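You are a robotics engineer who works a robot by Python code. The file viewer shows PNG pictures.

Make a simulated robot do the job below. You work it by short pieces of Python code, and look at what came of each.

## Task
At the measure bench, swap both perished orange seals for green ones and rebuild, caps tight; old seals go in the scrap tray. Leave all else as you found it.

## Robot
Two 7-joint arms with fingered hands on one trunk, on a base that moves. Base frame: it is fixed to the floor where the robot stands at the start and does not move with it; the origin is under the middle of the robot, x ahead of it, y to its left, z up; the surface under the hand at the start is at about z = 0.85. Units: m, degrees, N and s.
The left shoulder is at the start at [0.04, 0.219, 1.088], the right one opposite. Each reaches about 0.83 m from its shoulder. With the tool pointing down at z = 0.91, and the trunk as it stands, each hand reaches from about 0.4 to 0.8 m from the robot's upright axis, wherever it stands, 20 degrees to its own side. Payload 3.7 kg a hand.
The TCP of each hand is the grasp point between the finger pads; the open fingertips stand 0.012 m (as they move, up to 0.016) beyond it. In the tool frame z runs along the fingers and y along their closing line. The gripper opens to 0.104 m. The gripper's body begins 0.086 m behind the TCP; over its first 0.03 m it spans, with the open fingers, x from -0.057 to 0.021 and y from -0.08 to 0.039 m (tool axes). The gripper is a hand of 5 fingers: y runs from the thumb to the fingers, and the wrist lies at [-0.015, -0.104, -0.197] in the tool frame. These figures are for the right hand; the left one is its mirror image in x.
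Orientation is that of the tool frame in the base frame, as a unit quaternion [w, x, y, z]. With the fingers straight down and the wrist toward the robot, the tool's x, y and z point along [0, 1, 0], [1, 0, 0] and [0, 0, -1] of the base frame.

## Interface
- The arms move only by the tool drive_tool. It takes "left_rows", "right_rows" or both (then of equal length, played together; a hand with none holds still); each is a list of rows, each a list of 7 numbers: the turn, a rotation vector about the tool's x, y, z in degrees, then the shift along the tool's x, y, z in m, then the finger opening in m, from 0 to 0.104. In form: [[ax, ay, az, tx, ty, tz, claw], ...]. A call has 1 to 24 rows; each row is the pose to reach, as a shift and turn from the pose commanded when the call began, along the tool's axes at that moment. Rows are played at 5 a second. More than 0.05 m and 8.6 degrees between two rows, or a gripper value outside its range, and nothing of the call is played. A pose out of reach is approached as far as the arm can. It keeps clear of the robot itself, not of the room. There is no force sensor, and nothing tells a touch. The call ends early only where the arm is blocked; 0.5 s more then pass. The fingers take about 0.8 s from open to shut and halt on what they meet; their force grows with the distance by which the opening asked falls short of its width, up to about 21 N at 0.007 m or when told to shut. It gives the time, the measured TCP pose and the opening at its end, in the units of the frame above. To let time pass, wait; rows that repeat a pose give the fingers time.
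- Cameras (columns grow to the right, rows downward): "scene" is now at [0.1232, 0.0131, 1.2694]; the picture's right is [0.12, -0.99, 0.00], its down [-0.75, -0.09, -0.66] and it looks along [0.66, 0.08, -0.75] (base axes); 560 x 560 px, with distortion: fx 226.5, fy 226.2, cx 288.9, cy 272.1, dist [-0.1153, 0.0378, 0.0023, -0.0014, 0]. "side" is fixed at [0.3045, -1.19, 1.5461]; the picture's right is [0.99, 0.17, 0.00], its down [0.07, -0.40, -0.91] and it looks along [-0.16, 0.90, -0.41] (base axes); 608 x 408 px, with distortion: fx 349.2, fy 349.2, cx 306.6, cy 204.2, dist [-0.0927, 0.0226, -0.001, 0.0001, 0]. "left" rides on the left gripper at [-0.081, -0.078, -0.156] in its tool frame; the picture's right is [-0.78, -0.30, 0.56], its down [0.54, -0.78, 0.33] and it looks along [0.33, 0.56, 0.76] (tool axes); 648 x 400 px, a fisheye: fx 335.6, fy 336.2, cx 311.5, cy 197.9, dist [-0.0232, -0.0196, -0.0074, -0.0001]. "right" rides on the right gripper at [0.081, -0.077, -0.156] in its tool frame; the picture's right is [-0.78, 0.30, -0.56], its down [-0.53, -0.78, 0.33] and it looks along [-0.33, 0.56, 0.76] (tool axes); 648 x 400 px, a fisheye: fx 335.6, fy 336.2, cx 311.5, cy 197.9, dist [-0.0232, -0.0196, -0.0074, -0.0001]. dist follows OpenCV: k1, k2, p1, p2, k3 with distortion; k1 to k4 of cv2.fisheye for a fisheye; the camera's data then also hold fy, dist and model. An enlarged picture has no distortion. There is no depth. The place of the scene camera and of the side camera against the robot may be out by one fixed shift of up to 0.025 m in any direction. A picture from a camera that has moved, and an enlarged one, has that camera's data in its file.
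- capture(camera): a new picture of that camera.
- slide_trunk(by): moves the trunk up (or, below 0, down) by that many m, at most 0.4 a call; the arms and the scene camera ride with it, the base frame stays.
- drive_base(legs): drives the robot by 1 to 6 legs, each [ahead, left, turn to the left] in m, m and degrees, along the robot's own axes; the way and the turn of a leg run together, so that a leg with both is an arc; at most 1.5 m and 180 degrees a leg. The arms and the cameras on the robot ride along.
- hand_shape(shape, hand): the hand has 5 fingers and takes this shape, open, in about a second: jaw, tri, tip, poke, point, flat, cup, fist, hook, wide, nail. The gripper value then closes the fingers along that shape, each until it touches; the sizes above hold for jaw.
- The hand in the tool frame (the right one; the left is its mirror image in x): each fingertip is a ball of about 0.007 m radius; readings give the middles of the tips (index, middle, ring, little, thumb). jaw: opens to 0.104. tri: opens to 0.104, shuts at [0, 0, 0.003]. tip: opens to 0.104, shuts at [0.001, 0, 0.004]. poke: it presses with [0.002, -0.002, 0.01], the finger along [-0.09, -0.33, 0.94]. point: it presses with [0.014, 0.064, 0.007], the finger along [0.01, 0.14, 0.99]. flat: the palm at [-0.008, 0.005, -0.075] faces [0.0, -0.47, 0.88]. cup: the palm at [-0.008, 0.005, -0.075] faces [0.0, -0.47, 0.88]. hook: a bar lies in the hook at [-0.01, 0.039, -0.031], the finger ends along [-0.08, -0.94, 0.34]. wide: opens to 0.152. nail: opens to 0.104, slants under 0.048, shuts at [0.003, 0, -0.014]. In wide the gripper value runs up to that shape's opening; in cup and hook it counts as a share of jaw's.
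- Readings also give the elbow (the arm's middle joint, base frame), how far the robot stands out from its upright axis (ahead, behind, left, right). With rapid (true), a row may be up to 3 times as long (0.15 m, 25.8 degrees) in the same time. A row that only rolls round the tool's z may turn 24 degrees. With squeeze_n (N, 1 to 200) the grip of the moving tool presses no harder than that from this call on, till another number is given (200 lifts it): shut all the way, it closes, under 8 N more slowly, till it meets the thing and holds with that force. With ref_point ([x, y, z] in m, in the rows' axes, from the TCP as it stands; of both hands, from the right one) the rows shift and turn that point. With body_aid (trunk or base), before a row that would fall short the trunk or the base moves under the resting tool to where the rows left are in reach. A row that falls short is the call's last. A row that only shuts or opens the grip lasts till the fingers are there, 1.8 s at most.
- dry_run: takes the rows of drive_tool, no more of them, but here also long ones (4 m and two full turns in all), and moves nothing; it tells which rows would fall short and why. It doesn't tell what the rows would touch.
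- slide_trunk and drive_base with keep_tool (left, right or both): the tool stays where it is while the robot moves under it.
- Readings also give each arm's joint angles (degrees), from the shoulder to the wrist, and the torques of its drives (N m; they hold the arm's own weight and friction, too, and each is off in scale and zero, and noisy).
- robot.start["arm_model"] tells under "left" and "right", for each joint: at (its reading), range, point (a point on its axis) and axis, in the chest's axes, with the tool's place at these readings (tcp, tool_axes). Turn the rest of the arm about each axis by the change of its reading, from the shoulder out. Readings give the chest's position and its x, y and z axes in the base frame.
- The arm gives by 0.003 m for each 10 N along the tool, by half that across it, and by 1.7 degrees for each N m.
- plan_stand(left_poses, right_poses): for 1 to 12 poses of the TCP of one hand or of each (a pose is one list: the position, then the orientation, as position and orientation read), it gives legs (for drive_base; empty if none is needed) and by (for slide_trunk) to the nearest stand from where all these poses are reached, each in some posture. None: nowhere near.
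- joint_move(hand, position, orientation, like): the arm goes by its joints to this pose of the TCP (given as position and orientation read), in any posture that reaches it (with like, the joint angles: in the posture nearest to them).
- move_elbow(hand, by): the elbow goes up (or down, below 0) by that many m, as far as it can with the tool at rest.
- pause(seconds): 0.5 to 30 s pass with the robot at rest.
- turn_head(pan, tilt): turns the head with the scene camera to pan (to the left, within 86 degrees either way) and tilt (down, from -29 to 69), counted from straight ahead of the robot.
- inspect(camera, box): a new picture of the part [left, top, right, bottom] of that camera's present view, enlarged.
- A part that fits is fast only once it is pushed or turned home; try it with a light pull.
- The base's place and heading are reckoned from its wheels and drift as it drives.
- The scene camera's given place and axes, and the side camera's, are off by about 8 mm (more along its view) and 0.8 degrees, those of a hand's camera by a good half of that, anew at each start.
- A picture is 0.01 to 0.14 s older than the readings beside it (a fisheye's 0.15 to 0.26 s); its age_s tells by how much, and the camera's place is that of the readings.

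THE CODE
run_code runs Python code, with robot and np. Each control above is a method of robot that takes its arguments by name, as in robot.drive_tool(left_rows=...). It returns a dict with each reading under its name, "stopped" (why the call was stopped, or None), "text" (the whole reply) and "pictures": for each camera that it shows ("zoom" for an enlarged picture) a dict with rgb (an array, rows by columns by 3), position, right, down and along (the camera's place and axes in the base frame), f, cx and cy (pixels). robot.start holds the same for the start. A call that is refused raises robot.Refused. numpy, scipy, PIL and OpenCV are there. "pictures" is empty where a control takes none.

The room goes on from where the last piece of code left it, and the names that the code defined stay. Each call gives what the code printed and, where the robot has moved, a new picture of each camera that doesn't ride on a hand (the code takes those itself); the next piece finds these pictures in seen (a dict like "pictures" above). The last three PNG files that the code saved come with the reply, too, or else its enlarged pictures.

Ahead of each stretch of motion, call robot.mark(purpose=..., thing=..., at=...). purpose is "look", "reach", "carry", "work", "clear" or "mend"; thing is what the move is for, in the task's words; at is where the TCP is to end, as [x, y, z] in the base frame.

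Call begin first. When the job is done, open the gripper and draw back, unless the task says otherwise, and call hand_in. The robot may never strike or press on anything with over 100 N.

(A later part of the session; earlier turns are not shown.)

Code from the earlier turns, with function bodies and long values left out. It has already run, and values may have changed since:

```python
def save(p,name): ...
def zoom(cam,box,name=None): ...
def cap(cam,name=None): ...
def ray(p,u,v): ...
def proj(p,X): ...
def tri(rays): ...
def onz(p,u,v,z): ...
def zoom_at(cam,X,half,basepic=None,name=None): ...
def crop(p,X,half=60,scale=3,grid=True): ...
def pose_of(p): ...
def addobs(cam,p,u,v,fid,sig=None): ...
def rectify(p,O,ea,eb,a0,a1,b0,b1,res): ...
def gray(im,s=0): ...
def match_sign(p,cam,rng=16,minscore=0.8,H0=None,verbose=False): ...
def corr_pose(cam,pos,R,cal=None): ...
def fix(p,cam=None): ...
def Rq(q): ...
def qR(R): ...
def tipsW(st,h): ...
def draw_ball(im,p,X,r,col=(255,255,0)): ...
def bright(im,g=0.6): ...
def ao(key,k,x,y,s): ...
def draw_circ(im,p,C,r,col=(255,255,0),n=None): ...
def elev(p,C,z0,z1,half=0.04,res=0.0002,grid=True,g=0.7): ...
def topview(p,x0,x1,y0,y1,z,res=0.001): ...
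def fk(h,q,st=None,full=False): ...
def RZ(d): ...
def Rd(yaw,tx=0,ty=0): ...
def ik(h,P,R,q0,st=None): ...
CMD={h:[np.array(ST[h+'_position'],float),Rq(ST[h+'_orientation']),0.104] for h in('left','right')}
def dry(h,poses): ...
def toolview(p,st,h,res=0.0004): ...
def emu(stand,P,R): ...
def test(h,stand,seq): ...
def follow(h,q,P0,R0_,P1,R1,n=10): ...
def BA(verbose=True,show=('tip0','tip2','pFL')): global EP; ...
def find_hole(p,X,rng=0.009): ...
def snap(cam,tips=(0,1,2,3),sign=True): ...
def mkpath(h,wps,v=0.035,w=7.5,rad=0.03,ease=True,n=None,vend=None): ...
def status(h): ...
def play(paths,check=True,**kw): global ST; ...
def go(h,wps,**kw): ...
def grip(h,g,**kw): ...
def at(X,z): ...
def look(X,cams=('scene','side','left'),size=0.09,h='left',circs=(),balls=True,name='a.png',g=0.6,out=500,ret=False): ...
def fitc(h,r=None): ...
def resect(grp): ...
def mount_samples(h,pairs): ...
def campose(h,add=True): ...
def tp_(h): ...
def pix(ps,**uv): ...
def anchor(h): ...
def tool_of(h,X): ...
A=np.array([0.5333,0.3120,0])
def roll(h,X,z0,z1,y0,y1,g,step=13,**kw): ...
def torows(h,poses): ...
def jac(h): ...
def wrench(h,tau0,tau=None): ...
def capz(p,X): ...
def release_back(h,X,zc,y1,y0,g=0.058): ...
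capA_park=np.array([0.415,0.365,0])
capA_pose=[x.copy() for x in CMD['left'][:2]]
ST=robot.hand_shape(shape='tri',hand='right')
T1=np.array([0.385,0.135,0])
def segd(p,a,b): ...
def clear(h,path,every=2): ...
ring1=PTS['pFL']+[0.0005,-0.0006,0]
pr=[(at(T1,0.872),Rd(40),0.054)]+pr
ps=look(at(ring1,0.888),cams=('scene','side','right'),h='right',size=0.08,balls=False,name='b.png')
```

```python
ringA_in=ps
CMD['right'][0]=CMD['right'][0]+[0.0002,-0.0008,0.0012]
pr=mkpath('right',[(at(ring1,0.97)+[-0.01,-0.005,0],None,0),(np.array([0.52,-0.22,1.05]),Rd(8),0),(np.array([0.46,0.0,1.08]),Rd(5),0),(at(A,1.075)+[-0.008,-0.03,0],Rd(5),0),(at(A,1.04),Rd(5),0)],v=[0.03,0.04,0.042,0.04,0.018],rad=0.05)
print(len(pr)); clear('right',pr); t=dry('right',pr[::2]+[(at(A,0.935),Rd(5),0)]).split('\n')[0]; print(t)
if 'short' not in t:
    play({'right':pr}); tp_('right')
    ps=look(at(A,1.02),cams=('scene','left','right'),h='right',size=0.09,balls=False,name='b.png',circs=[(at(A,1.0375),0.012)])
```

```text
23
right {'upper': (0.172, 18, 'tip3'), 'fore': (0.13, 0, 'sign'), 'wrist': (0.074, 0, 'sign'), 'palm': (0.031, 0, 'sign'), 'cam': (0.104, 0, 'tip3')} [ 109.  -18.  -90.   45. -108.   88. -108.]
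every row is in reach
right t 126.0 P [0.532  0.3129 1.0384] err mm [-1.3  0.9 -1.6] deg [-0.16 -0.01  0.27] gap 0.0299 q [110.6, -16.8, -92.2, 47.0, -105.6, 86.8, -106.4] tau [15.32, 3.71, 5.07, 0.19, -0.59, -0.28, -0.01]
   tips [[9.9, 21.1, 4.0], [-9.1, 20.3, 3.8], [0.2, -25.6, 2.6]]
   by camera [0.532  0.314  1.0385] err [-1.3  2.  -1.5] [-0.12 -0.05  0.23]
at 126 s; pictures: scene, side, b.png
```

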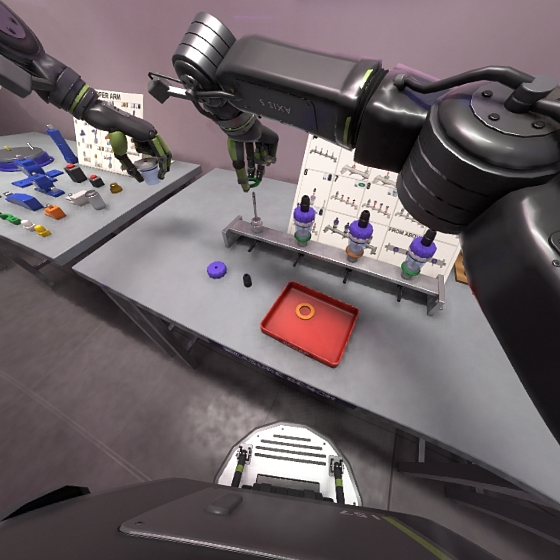

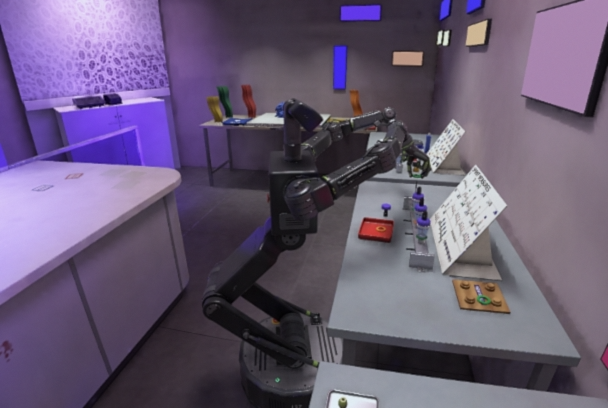

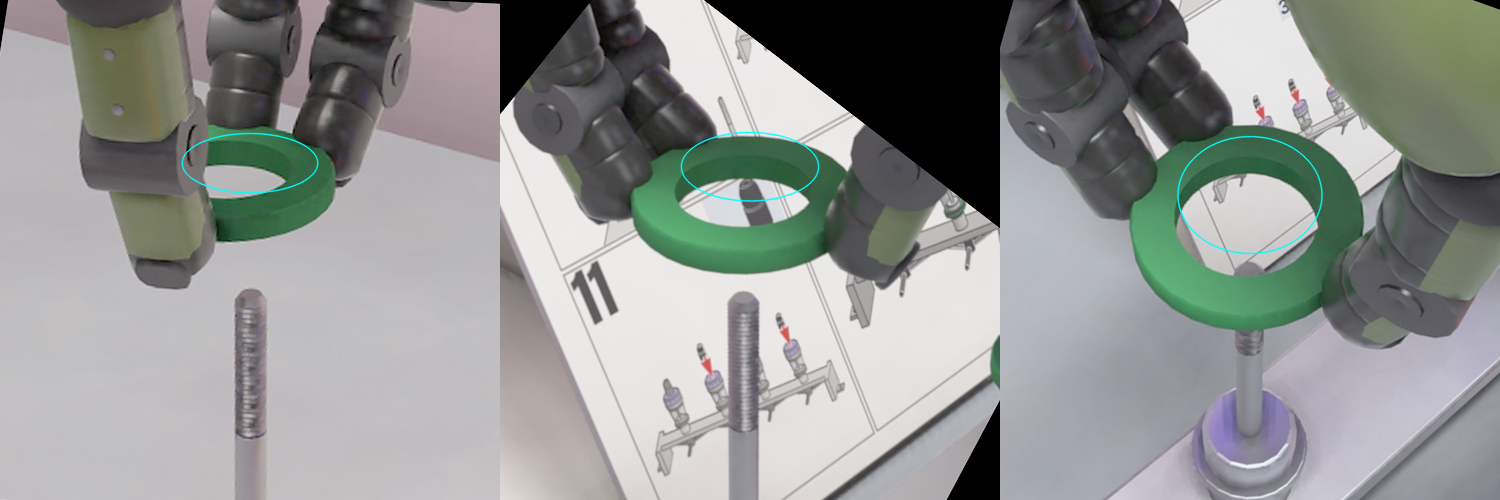

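```python
tgt=A+[0.0022,-0.0026,0]
go('right',[(at(tgt,1.025),None,0),(at(tgt,0.953),None,0)],v=[0.01,0.018]); tp_('right'); tfreeR=ST['right_joint torques']
ps=look(at(A,0.944),cams=('scene','left','right'),h='right',size=0.06,balls=False,name='b.png')
```

```text
right t 128.7 P [0.5354 0.3096 0.9511] err mm [-0.1  0.2 -1.9] deg [-0.08 -0.08  0.27] gap 0.0304 q [100.9, -13.8, -94.4, 55.5, -114.0, 83.5, -98.9] tau [14.17, 2.29, 6.03, 0.25, -0.55, -0.21, -0.08]
   tips [[7.7, 21.0, 4.4], [-9.1, 20.3, 3.8], [2.0, -26.0, 2.8]]
   by camera [0.5344 0.3107 0.9516] err [-1.1  1.3 -1.4] [-0.04  0.04  0.24]
at 129 s; pictures: scene, side, b.png
```

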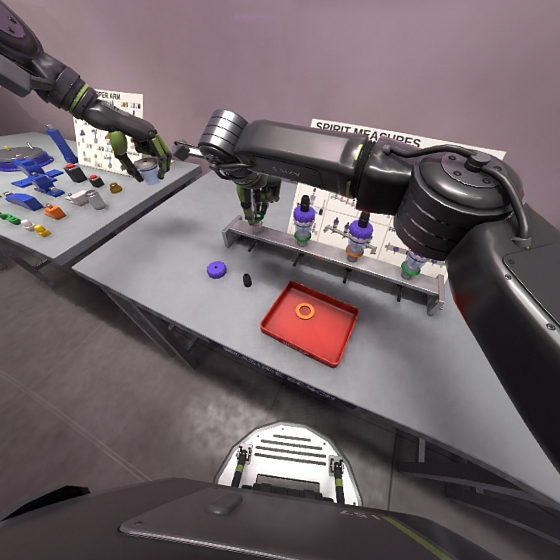

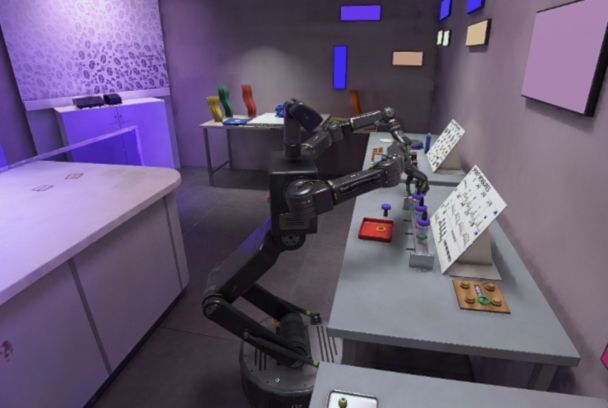

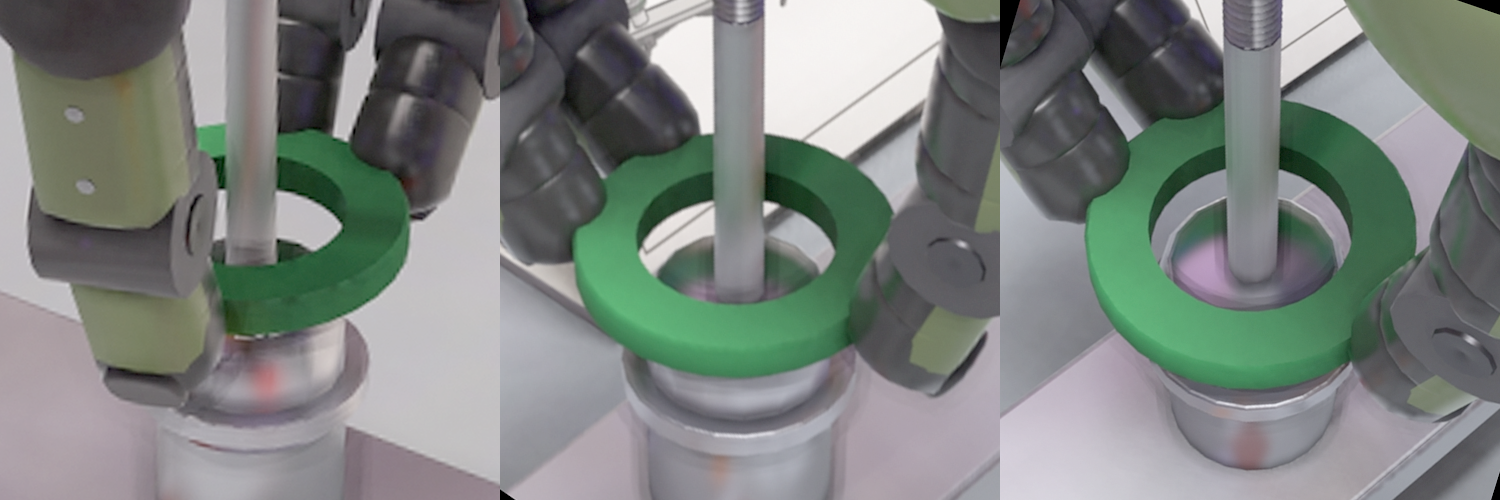

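```python
tgt=tgt+[0.0001,-0.0006,0]
go('right',[(at(tgt,0.9505),None,0),(at(tgt,0.9372),None,0)],v=[0.002,0.003],rad=0.001); tp_('right'); wrench('right',tfreeR)
ps=look(at(A,0.934),cams=('scene','left','right'),h='right',size=0.06,balls=False,name='b.png')
```

```text
right t 130.4 P [0.5345 0.3092 0.9386] err mm [-1.1  0.4  1.4] deg [-0.08 -0.08  0.27] gap 0.0291 q [99.7, -13.5, -95.3, 56.4, -114.8, 82.7, -97.7] tau [14.35, 1.56, 5.88, 0.14, -0.46, 0.01, -0.01]
   tips [[9.2, 20.7, 3.3], [-9.1, 20.3, 3.8], [-1.2, -25.5, 2.0]]
   by camera [0.535  0.3101 0.9379] err [-0.6  1.3  0.7] [ 0.02 -0.06  0.33]
   hand exerts F [-0.9 -0.4  0.3] M [-0.05 -0.04 -0.15]
at 130 s; pictures: scene, side, b.png
```

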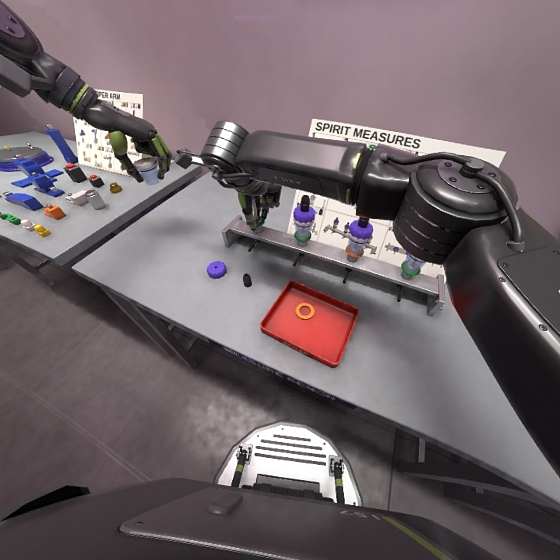

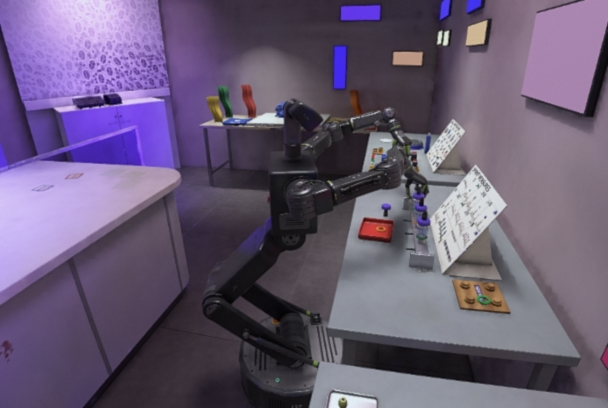

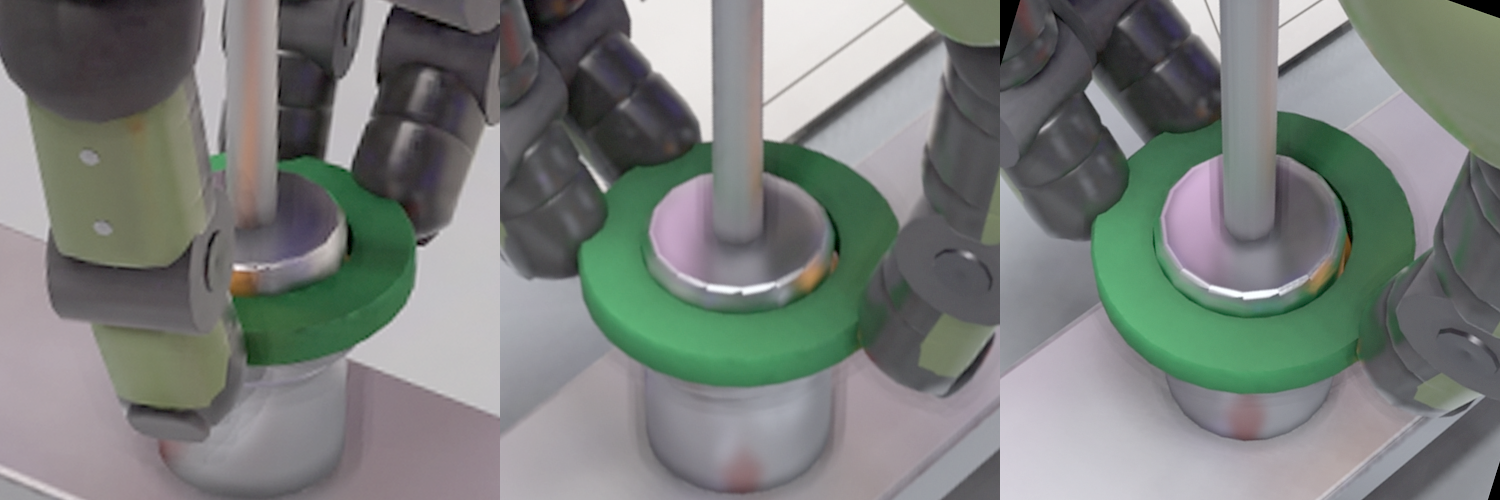

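```python
go('right',[(at(tgt,0.9348),None,0)],v=0.002); tp_('right'); wrench('right',tfreeR)
robot.mark(purpose='clear',thing='green seal of the left measure',at=[0.45,-0.15,1.08])
grip('right',0.056)
ps=look(at(A,0.934),cams=('scene','left','right'),h='right',size=0.06,balls=False,name='b.png')
```

```text
right t 131.0 P [0.5347 0.3099 0.9351] err mm [-0.9  1.1  0.3] deg [-0.08 -0.08  0.19] gap 0.0291 q [99.4, -13.6, -95.5, 56.4, -114.9, 82.5, -97.5] tau [14.66, 1.24, 6.57, 0.68, -0.57, -0.05, -0.18]
   tips [[9.2, 20.7, 3.3], [-9.1, 20.3, 3.8], [0.2, -25.5, 2.9]]
   by camera [0.5346 0.3102 0.9349] err [-1.   1.4  0.1] [-0.01 -0.03  0.19]
   hand exerts F [-1.8 -0.4  1.6] M [-0.12 -0.17  0.  ]
right t 132.5 P [0.5346 0.3101 0.9349] err mm [-1.   1.3  0.1] deg [-0.08 -0.08  0.27] gap 0.056 q [99.4, -13.6, -95.5, 56.4, -114.9, 82.5, -97.6] tau [15.27, 1.8, 6.43, 0.34, -0.59, -0.04, -0.06]
   tips [[7.8, 35.1, 4.0], [-9.2, 35.4, 3.6], [-0.7, -36.1, 3.4]]
at 133 s; pictures: scene, side, b.png
```

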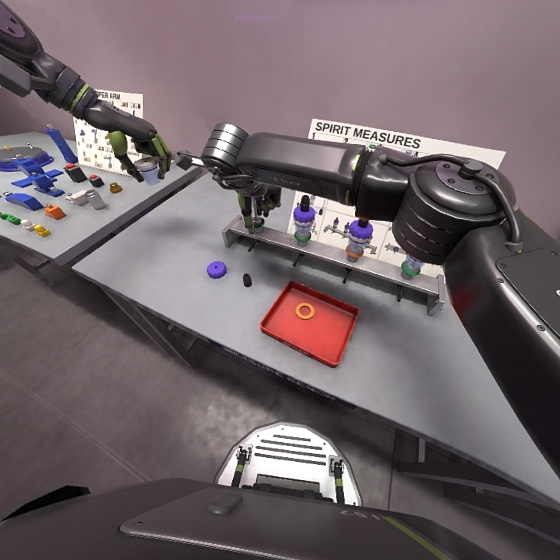

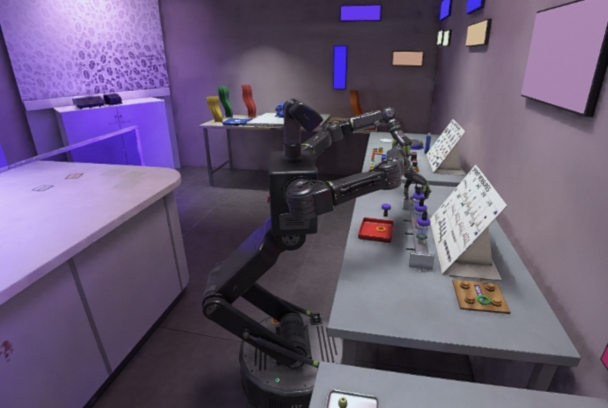

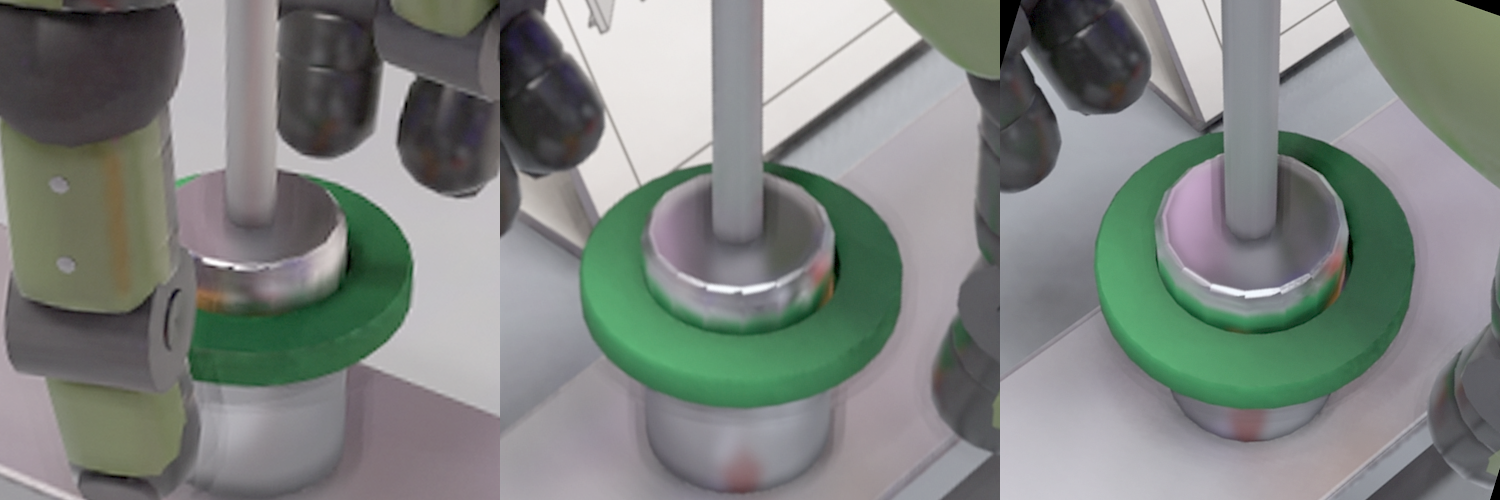

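```python
standby=np.array([0.43,-0.2,0.96])
pr=mkpath('right',[(at(tgt,1.03),None,0.056),(at(tgt,1.075),None,0.056),(np.array([0.44,0.05,1.08]),Rd(12),0.056),(standby+[0,0.02,0.06],Rd(20),0.056),(standby,Rd(20),0.056)],v=[0.022,0.03,0.042,0.042,0.03],rad=0.03)
pl=mkpath('left',[(at(A,1.055),None,0),(at(A,1.035),None,0),(at(A,0.997),None,0)],v=[0.025,0.012,0.01],rad=0.012)
pl=[tuple(CMD['left'])]*8+pl; print(len(pr),len(pl)); clear('right',pr)
robot.mark(purpose='carry',thing='chamber and washer of the left measure',at=at(A,0.952).tolist())
play({'left':pl,'right':pr}); tp_('left'); tfree=ST['left_joint torques']
ps=look(at(A,1.012),size=0.07,balls=False,name='b.png',g=0.7)
```

```text
22 25
right {'upper': (0.124, 0, 'tip3'), 'fore': (0.099, 0, 'tip0'), 'wrist': (0.027, 0, 'tip0'), 'palm': (-0.019, 0, 'tip0'), 'cam': (0.108, 0, 'tip0')} [ 102.   98.  -82.  142. -100.   75. -139.]
left t 139.0 P [0.5331 0.3112 0.9968] err mm [-0.2 -0.8 -0.2] deg [ 0.15 -0.06 -0.08] gap 0.0275 q [110.3, 39.0, -103.3, 77.7, 121.0, -59.3, -27.2] tau [13.23, -1.46, 9.03, -1.2, 0.31, 0.84, -0.04]
   tips [[-8.0, 18.8, 3.9], [8.0, 20.0, 3.7], [0.0, -23.9, 2.8]]
right t 139.0 P [ 0.4309 -0.1991  0.9603] err mm [0.9 0.9 0.3] deg [-0.04 -0.25  0.11] gap 0.056 q [101.7, 97.3, -82.6, 141.8, -100.3, 74.6, -138.2] tau [2.46, -1.7, 6.49, 0.06, -0.36, -0.47, -0.08]
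   tips [[9.2, 35.0, 3.9], [-9.2, 35.4, 3.6], [-0.7, -36.1, 3.4]]
   by camera [0.5307 0.3121 0.9977] err [-2.6  0.1  0.7] [ 0.3  -0.   -0.09]
at 139 s; pictures: scene, side, b.png
```

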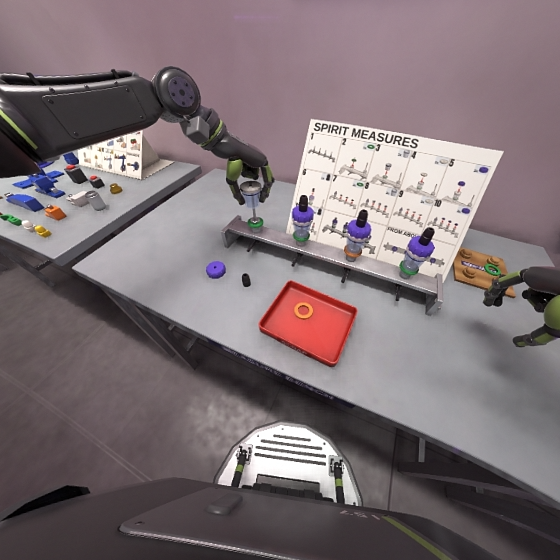

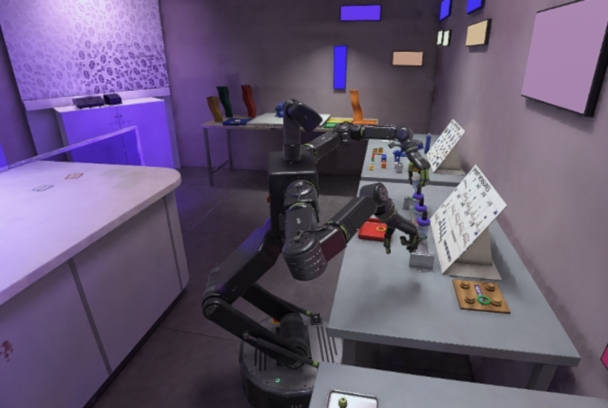

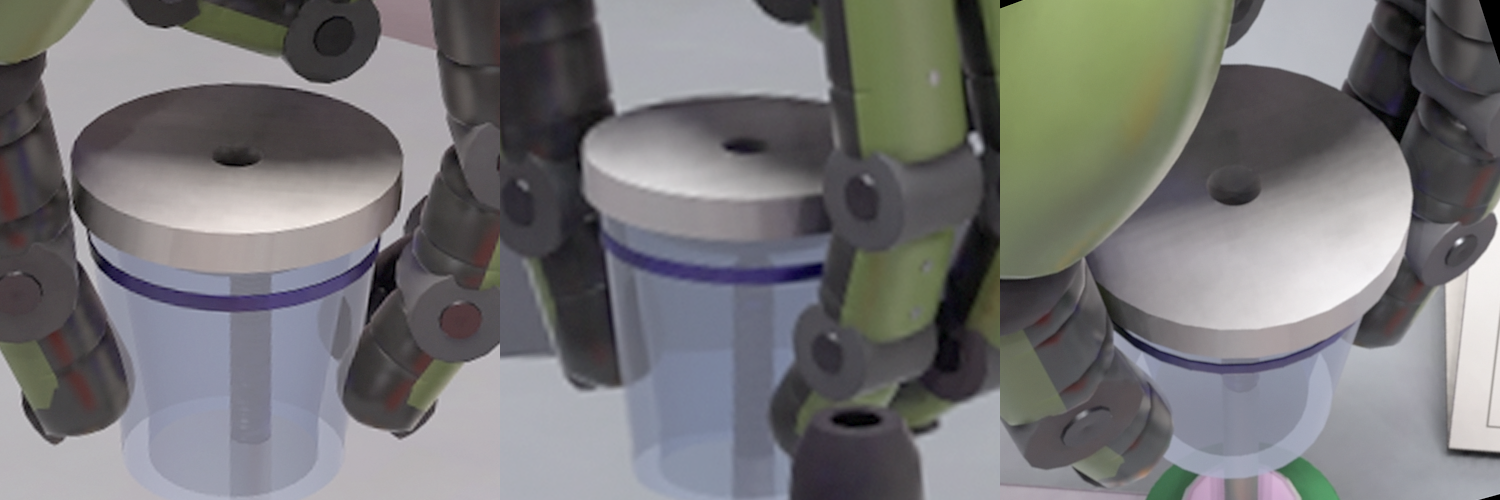

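```python
def offs(ps,size,**d):
    """d: cam=(x of part, x of stem) in pixels; gives the part's offset from the stem (m)"""
    M=[];b=[]
    for c,(a,r_) in d.items(): M.append(ps[c]['right'][:2]); b.append((a-r_)*size/500)
    x=np.linalg.lstsq(np.array(M),np.array(b),rcond=None)[0]; print('offset mm',x*1000,'res',(np.array(M)@x-b)*1000); return np.r_[x,0]
o=offs(ps,0.07,scene=(237.5,250.5),side=(745.5,753),left=(1233.5,1241))
tgt=A-o+[0,-0.0002,0]
go('left',[(at(tgt,0.9945),None,0),(at(tgt,0.976),None,0)],v=[0.002,0.0035],rad=0.001); tp_('left'); wrench('left',tfree)
ps=look(at(A,0.985),size=0.085,balls=False,name='b.png',g=0.7)
```

```text
offset mm [-1.0165  1.2043] res [ 0.2612 -0.1284 -0.204 ]
left t 141.0 P [0.5336 0.3106 0.9775] err mm [-0.7  0.   1.5] deg [ 0.15 -0.06 -0.08] gap 0.0275 q [108.1, 39.4, -103.5, 78.9, 119.6, -57.1, -27.0] tau [13.13, -2.77, 9.3, -1.77, 0.29, 0.96, 0.05]
   tips [[-8.0, 18.8, 3.9], [8.0, 20.0, 3.7], [0.0, -23.9, 2.8]]
   by camera [0.5331 0.3102 0.9767] err [-1.2 -0.4  0.7] [ 0.19 -0.04 -0.08]
   hand exerts F [ 1.8 -0.5  0.1] M [0.07 0.24 0.04]
at 141 s; pictures: scene, side, b.png
```

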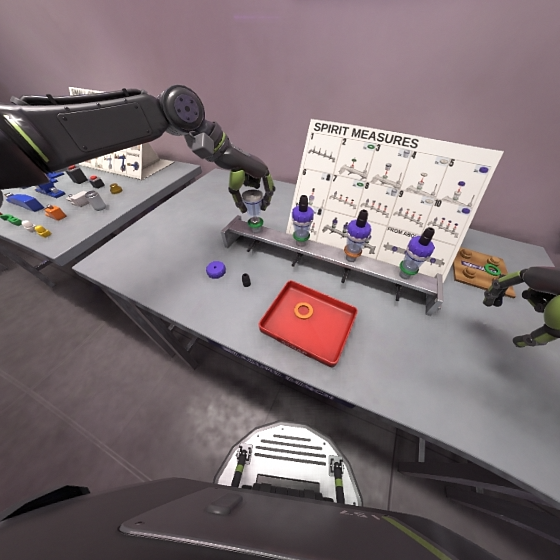

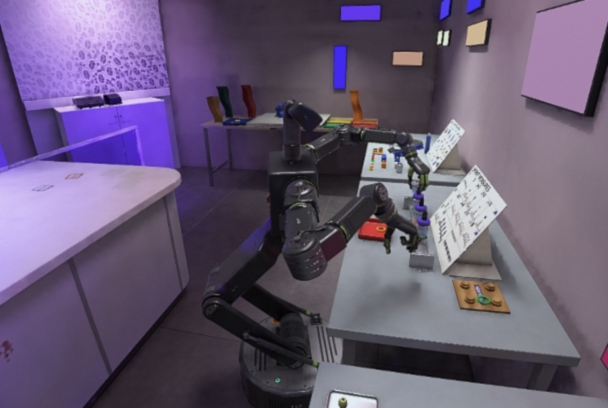

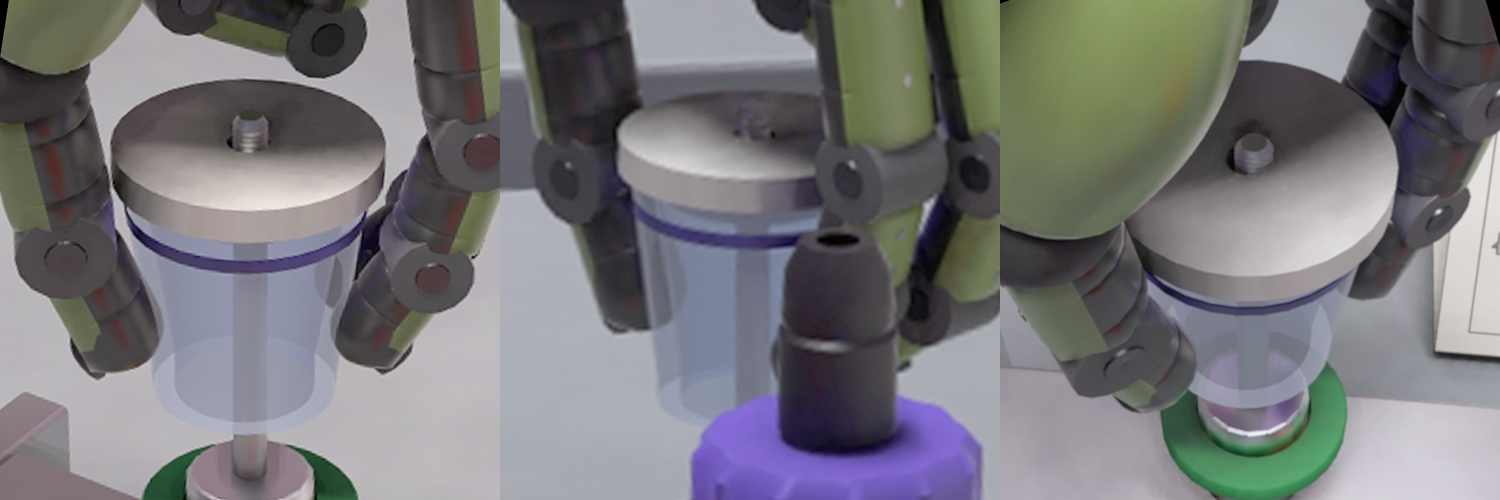

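```python
tgt=tgt+[0.0004,-0.0006,0]
go('left',[(at(tgt,0.963),None,0),(at(tgt,0.951),None,0)],v=[0.006,0.003],rad=0.001); tp_('left'); wrench('left',tfree)
ps=look(at(A,0.965),size=0.1,balls=False,name='b.png',g=0.7)
```

```text
left t 142.9 P [0.535  0.3101 0.9519] err mm [0.3 0.1 0.9] deg [ 0.19 -0.17 -0.08] gap 0.0275 q [105.5, 39.8, -103.7, 80.1, 117.9, -54.5, -27.1] tau [12.99, -0.9, 8.39, -0.95, 0.22, 0.76, -0.02]
   tips [[-8.0, 18.8, 3.9], [8.0, 20.0, 3.7], [0.0, -23.9, 2.8]]
   by camera [0.5328 0.3095 0.9512] err [-2.  -0.5  0.2] [ 0.26 -0.13 -0.16]
   hand exerts F [-0.6  0.2 -0.9] M [ 0.01 -0.09  0.08]
at 143 s; pictures: scene, side, b.png
```

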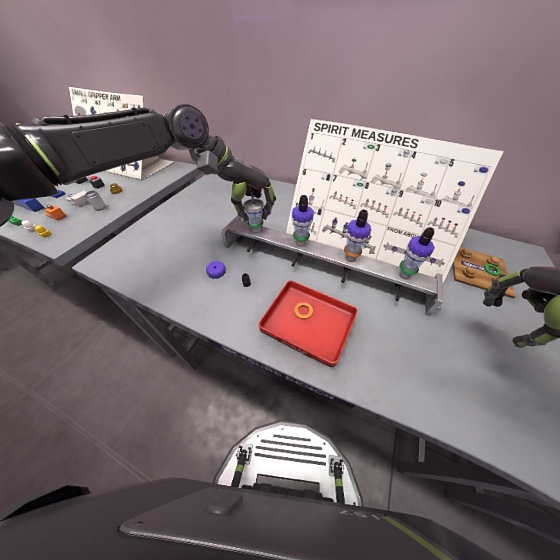

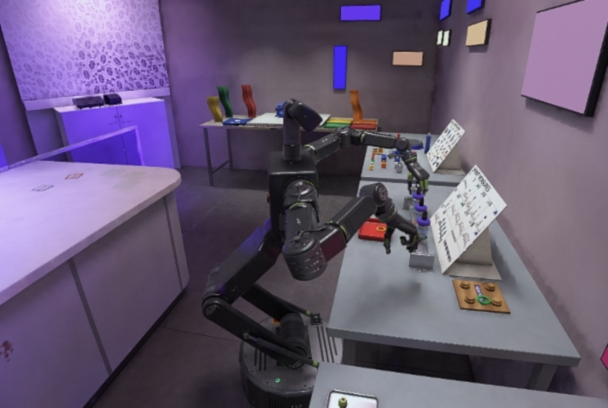

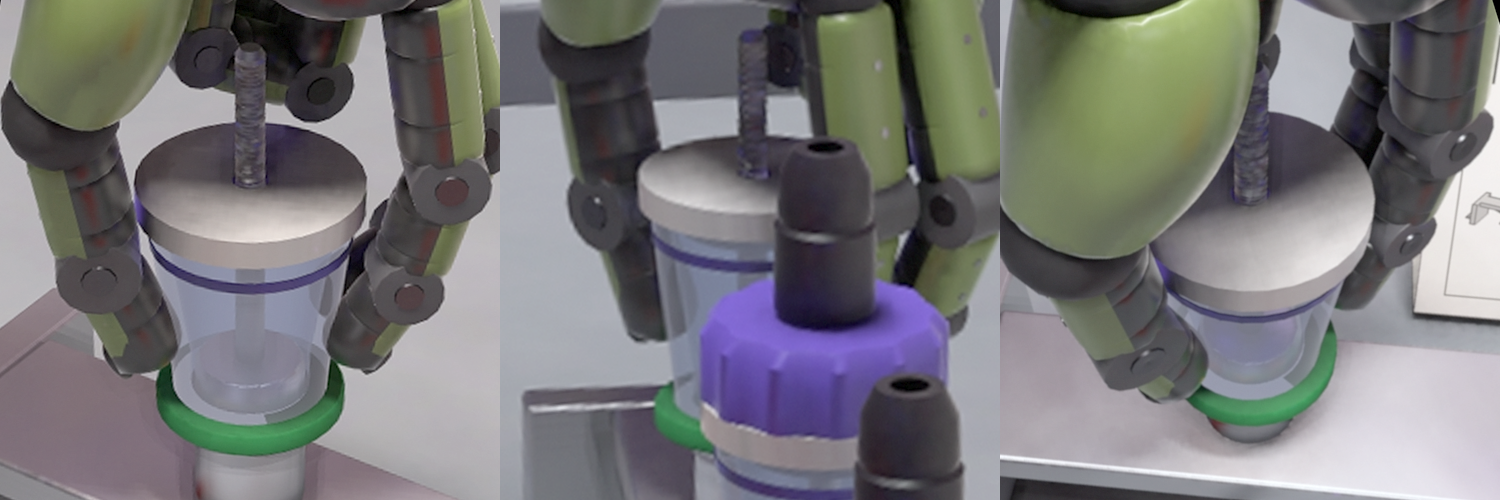

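```python
robot.mark(purpose='clear',thing='chamber of the left measure',at=at(A,1.04).tolist())
grip('left',0.064)
robot.mark(purpose='reach',thing='purple cap of the left measure',at=at(capA_pose[0],0.8635).tolist())
go('left',[(at(tgt,1.02),None,0.064),(at(tgt,1.05),None,0.064),(at(capA_park,1.03)+[0.02,-0.01,0],Rd(-20),0.064),(at(capA_park,0.93),Rd(-10),0.064),(at(capA_park,0.8635),Rd(-10),0.064)],v=[0.02,0.025,0.038,0.038,0.02],rad=0.022); tp_('left')
ps=look(at(capA_park,0.865),cams=('scene','left'),circs=[(at(capA_park,0.865),0.0034)],size=0.1,balls=False,name='a.png')
stackA=look(at(A,0.965),cams=('scene','side'),circs=[(at(A,0.9815),0.0225)],size=0.1,balls=False,name='b.png')
```

```text
left t 144.4 P [0.5342 0.3108 0.9501] err mm [-0.5  0.8 -0.9] deg [ 0.15 -0.06 -0.08] gap 0.0654 q [105.5, 39.9, -103.7, 80.1, 117.9, -54.5, -27.0] tau [13.88, -1.53, 9.12, -1.53, 0.3, 0.85, 0.04]
   tips [[-9.2, 39.2, 4.0], [8.6, 39.8, 3.1], [0.2, -40.5, 2.7]]
left t 148.6 P [0.4147 0.3657 0.8631] err mm [-0.3  0.7 -0.4] deg [ 0.16 -0.01 -0.14] gap 0.0654 q [114.3, 62.5, -124.6, 118.4, 70.1, -42.3, 39.8] tau [9.07, -5.16, 8.91, -0.36, -0.19, 0.78, -0.05]
   tips [[-9.2, 39.2, 4.0], [8.6, 39.8, 3.1], [0.2, -40.5, 2.7]]
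   by camera [0.4145 0.3627 0.8636] err [-0.5 -2.3  0.1] [0.12 0.07 0.02]
at 149 s; pictures: scene, side, a.png, b.png
```

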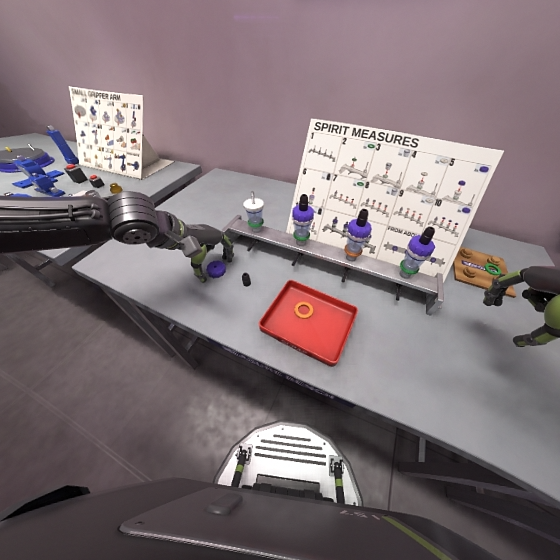

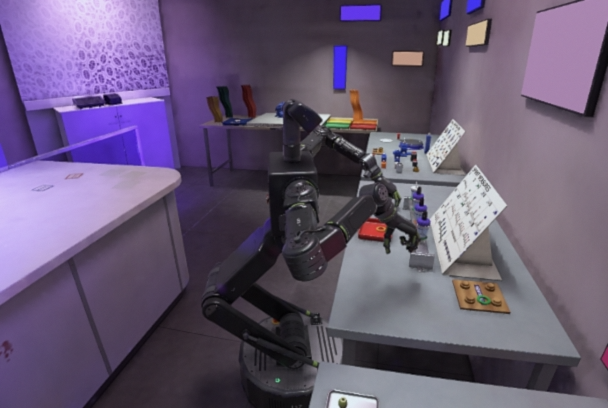

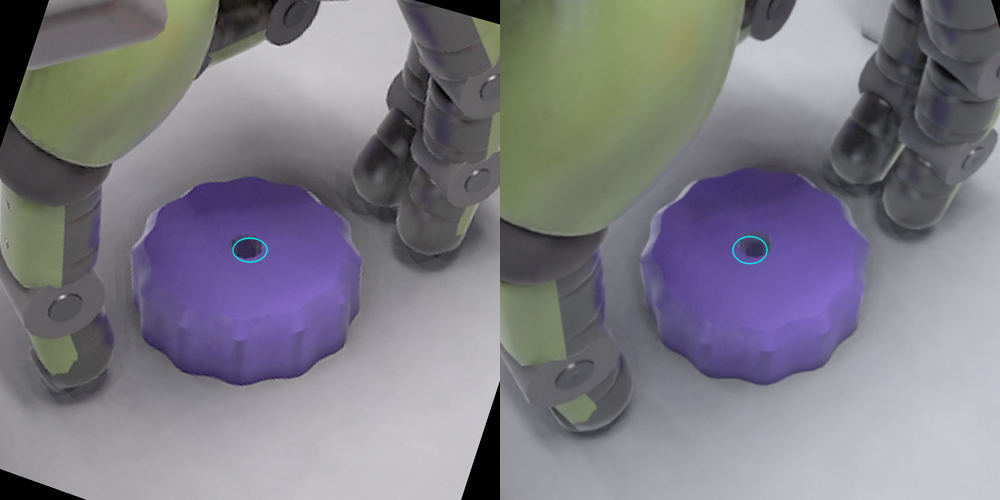

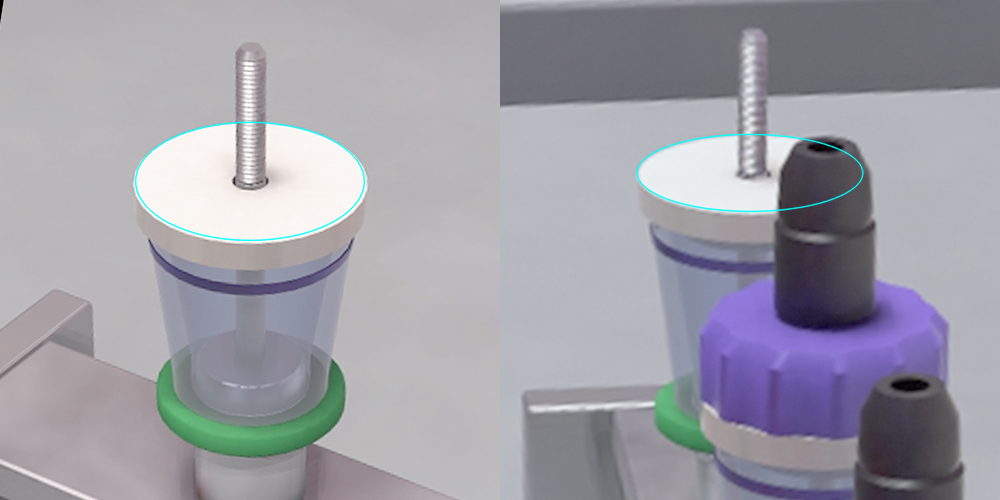

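```python
grip('left',0.0,squeeze_n=14); fitc('left')
robot.mark(purpose='carry',thing='purple cap of the left measure',at=at(A,0.998).tolist())
pth=mkpath('left',[(at(capA_park,0.92),None,0),(at(capA_park,1.03)+[0.02,-0.01,0],Rd(30),0),(at(A,1.052),Rd(112),0),(at(A,1.030),Rd(120),0)],v=[0.025,0.035,0.035,0.012],rad=0.02,w=7.8)
print(len(pth)); play({'left':pth}); tp_('left'); fitc('left'); tfree120=ST['left_joint torques']
ps=look(at(A,1.02),size=0.07,balls=False,name='b.png',g=0.5)
```

```text
left t 150.1 P [0.4147 0.3657 0.8629] err mm [-0.3  0.7 -0.6] deg [ 0.16 -0.01 -0.14] gap 0.0379 q [114.3, 62.5, -124.6, 118.4, 70.1, -42.3, 39.9] tau [8.87, -4.1, 8.52, -0.32, -0.22, 0.87, 0.06]
   tips [[-8.6, 24.1, 3.4], [8.7, 23.8, 4.4], [0.4, -31.1, 3.6]]
   grip centre tool mm [-0.4 -2.9] radius 21.2 world [0.4118 0.3658 0.8591]
22
left t 155.6 P [0.5336 0.3106 1.0305] err mm [ 0.3 -1.4  0.5] deg [ 0.39 -0.13 -0.34] gap 0.0349 q [117.0, -2.0, -126.9, 42.0, 108.9, -115.3, 133.0] tau [15.07, 2.58, 2.69, -4.03, -0.33, -0.59, 0.06]
   tips [[-8.3, 22.4, 3.8], [9.5, 22.7, 4.0], [0.4, -31.1, 3.6]]
   by camera [0.536  0.3145 1.0295] err [ 2.7  2.5 -0.5] [ 0.4  -0.11 -0.28]
   grip centre tool mm [ 1.  -3.5] radius 20.6 world [0.5345 0.307  1.0267]
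at 156 s; pictures: scene, side, b.png
```

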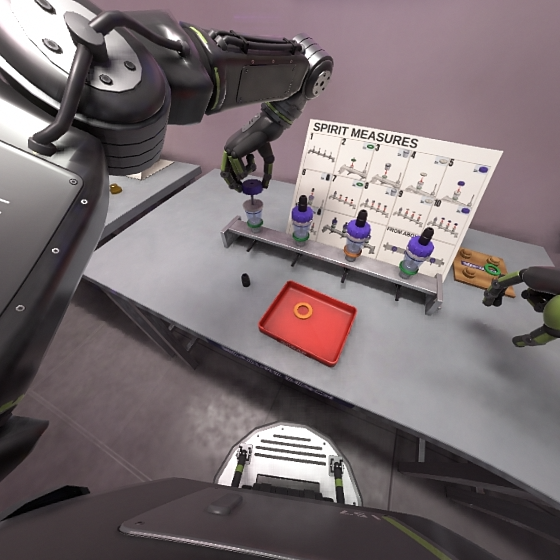

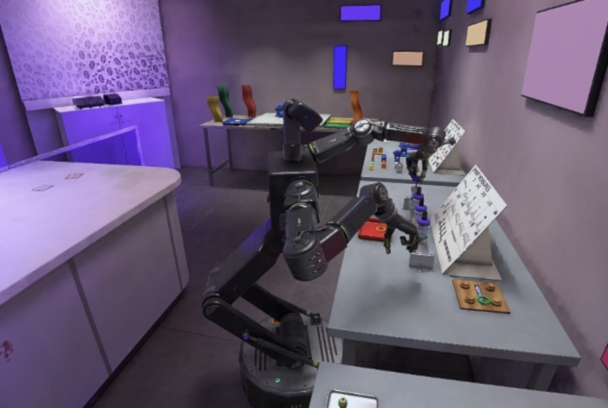

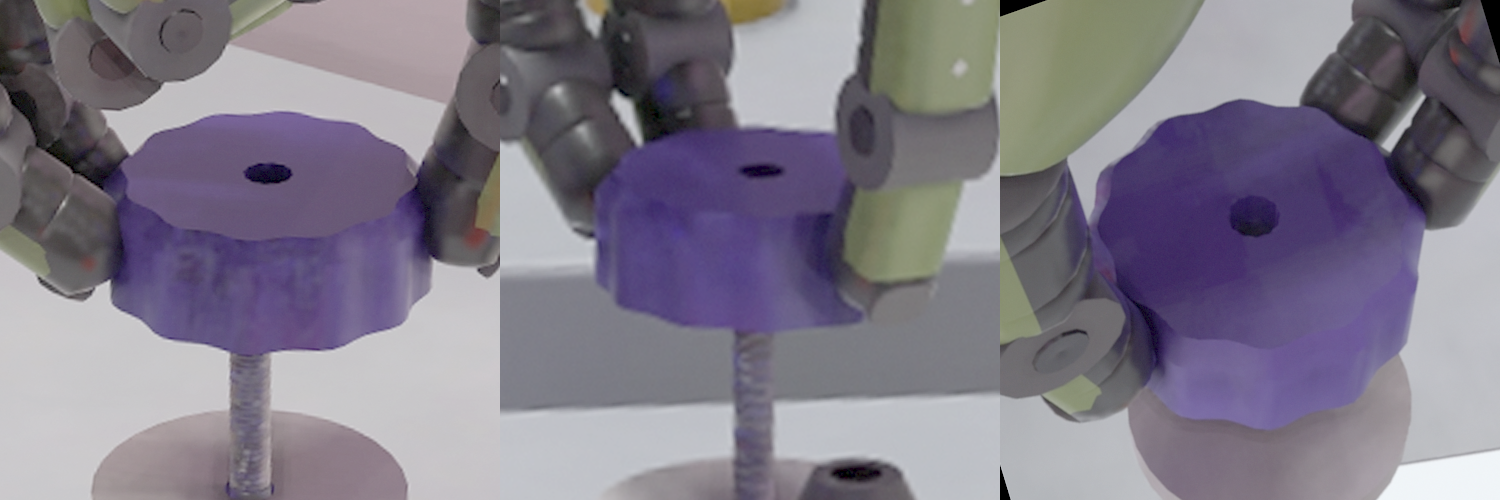

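```python
o=offs(ps,0.07,scene=(271.5,250.5),side=(759,754))
tgt=at(CMD['left'][0],0)-o
go('left',[(at(tgt,1.0275),None,0)],v=0.002); tp_('left')
ps=look(at(A,1.02),size=0.07,balls=False,name='b.png',g=0.5)
```

```text
offset mm [ 0.2269 -3.3212] res [-0. -0.]
left t 156.6 P [0.5319 0.3153 1.0282] err mm [-1.2 -0.   0.7] deg [ 0.36 -0.02 -0.34] gap 0.0349 q [116.9, -1.5, -127.0, 42.4, 108.6, -114.9, 132.9] tau [15.61, 2.78, 2.99, -3.92, -0.36, -0.55, 0.08]
   tips [[-8.3, 22.4, 3.8], [9.5, 22.7, 4.0], [0.4, -31.1, 3.6]]
   by camera [0.537  0.317  1.0284] err [4.  1.6 0.9] [ 0.37 -0.02 -0.34]
at 157 s; pictures: scene, side, b.png
```

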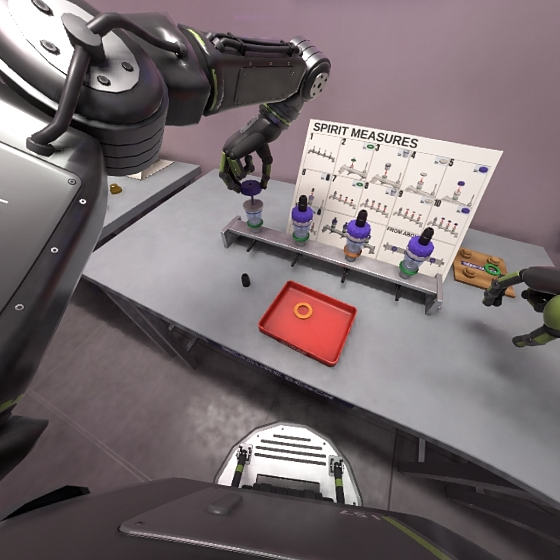

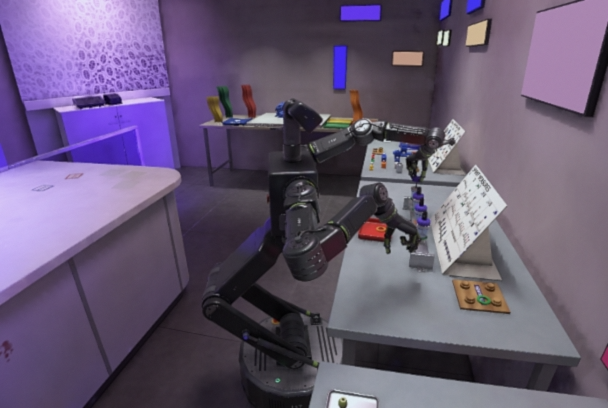

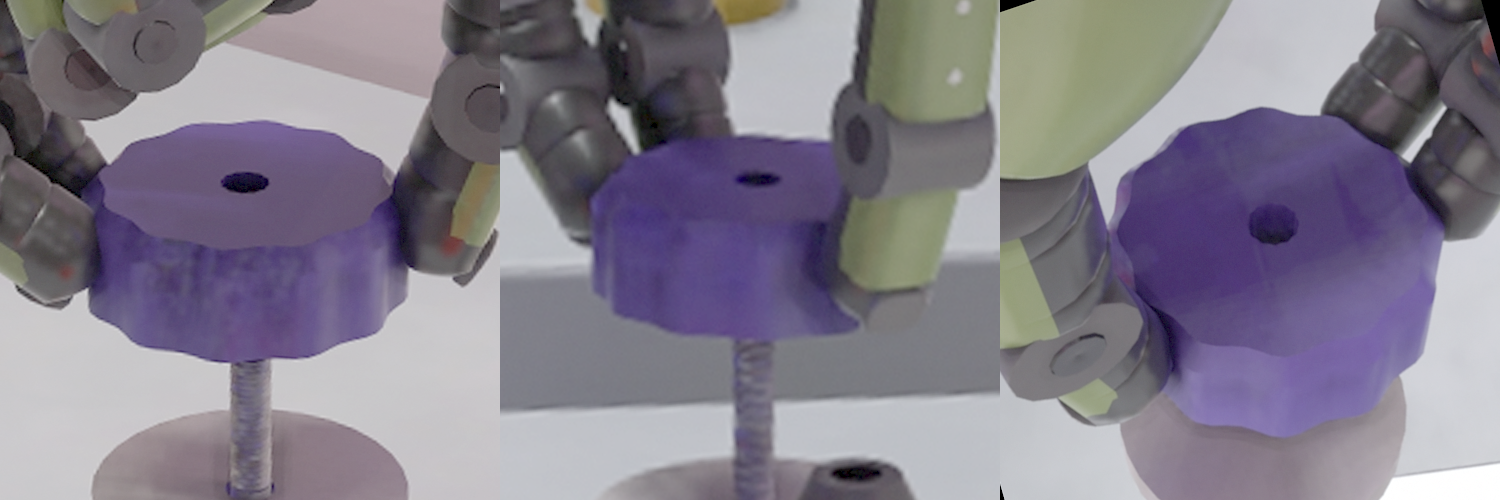

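```python
tgt=tgt+[0,-0.0004,0]
go('left',[(at(tgt,1.019),None,0),(at(tgt,1.006),None,0)],v=[0.002,0.004],rad=0.001); tp_('left'); wrench('left',tfree120); fitc('left')
ps=look(at(A,1.0),size=0.08,balls=False,name='b.png',g=0.5)
```

```text
left t 159.0 P [0.5331 0.3154 1.0068] err mm [0.  0.5 0.8] deg [ 0.36 -0.02 -0.34] gap 0.0345 q [115.4, -0.6, -126.5, 45.1, 108.1, -113.1, 135.6] tau [15.14, 2.3, 2.67, -4.04, -0.44, -0.66, 0.03]
   tips [[-8.8, 23.5, 3.4], [9.5, 22.7, 4.0], [0.6, -30.0, 3.1]]
   by camera [0.5361 0.3178 1.0073] err [3.  2.9 1.3] [ 0.45 -0.05 -0.31]
   hand exerts F [-0.   0.   0.3] M [ 0.08  0.04 -0.05]
   grip centre tool mm [-0.8 -2.7] radius 20.4 world [0.5351 0.3135 1.0033]
at 159 s; pictures: scene, side, b.png
```

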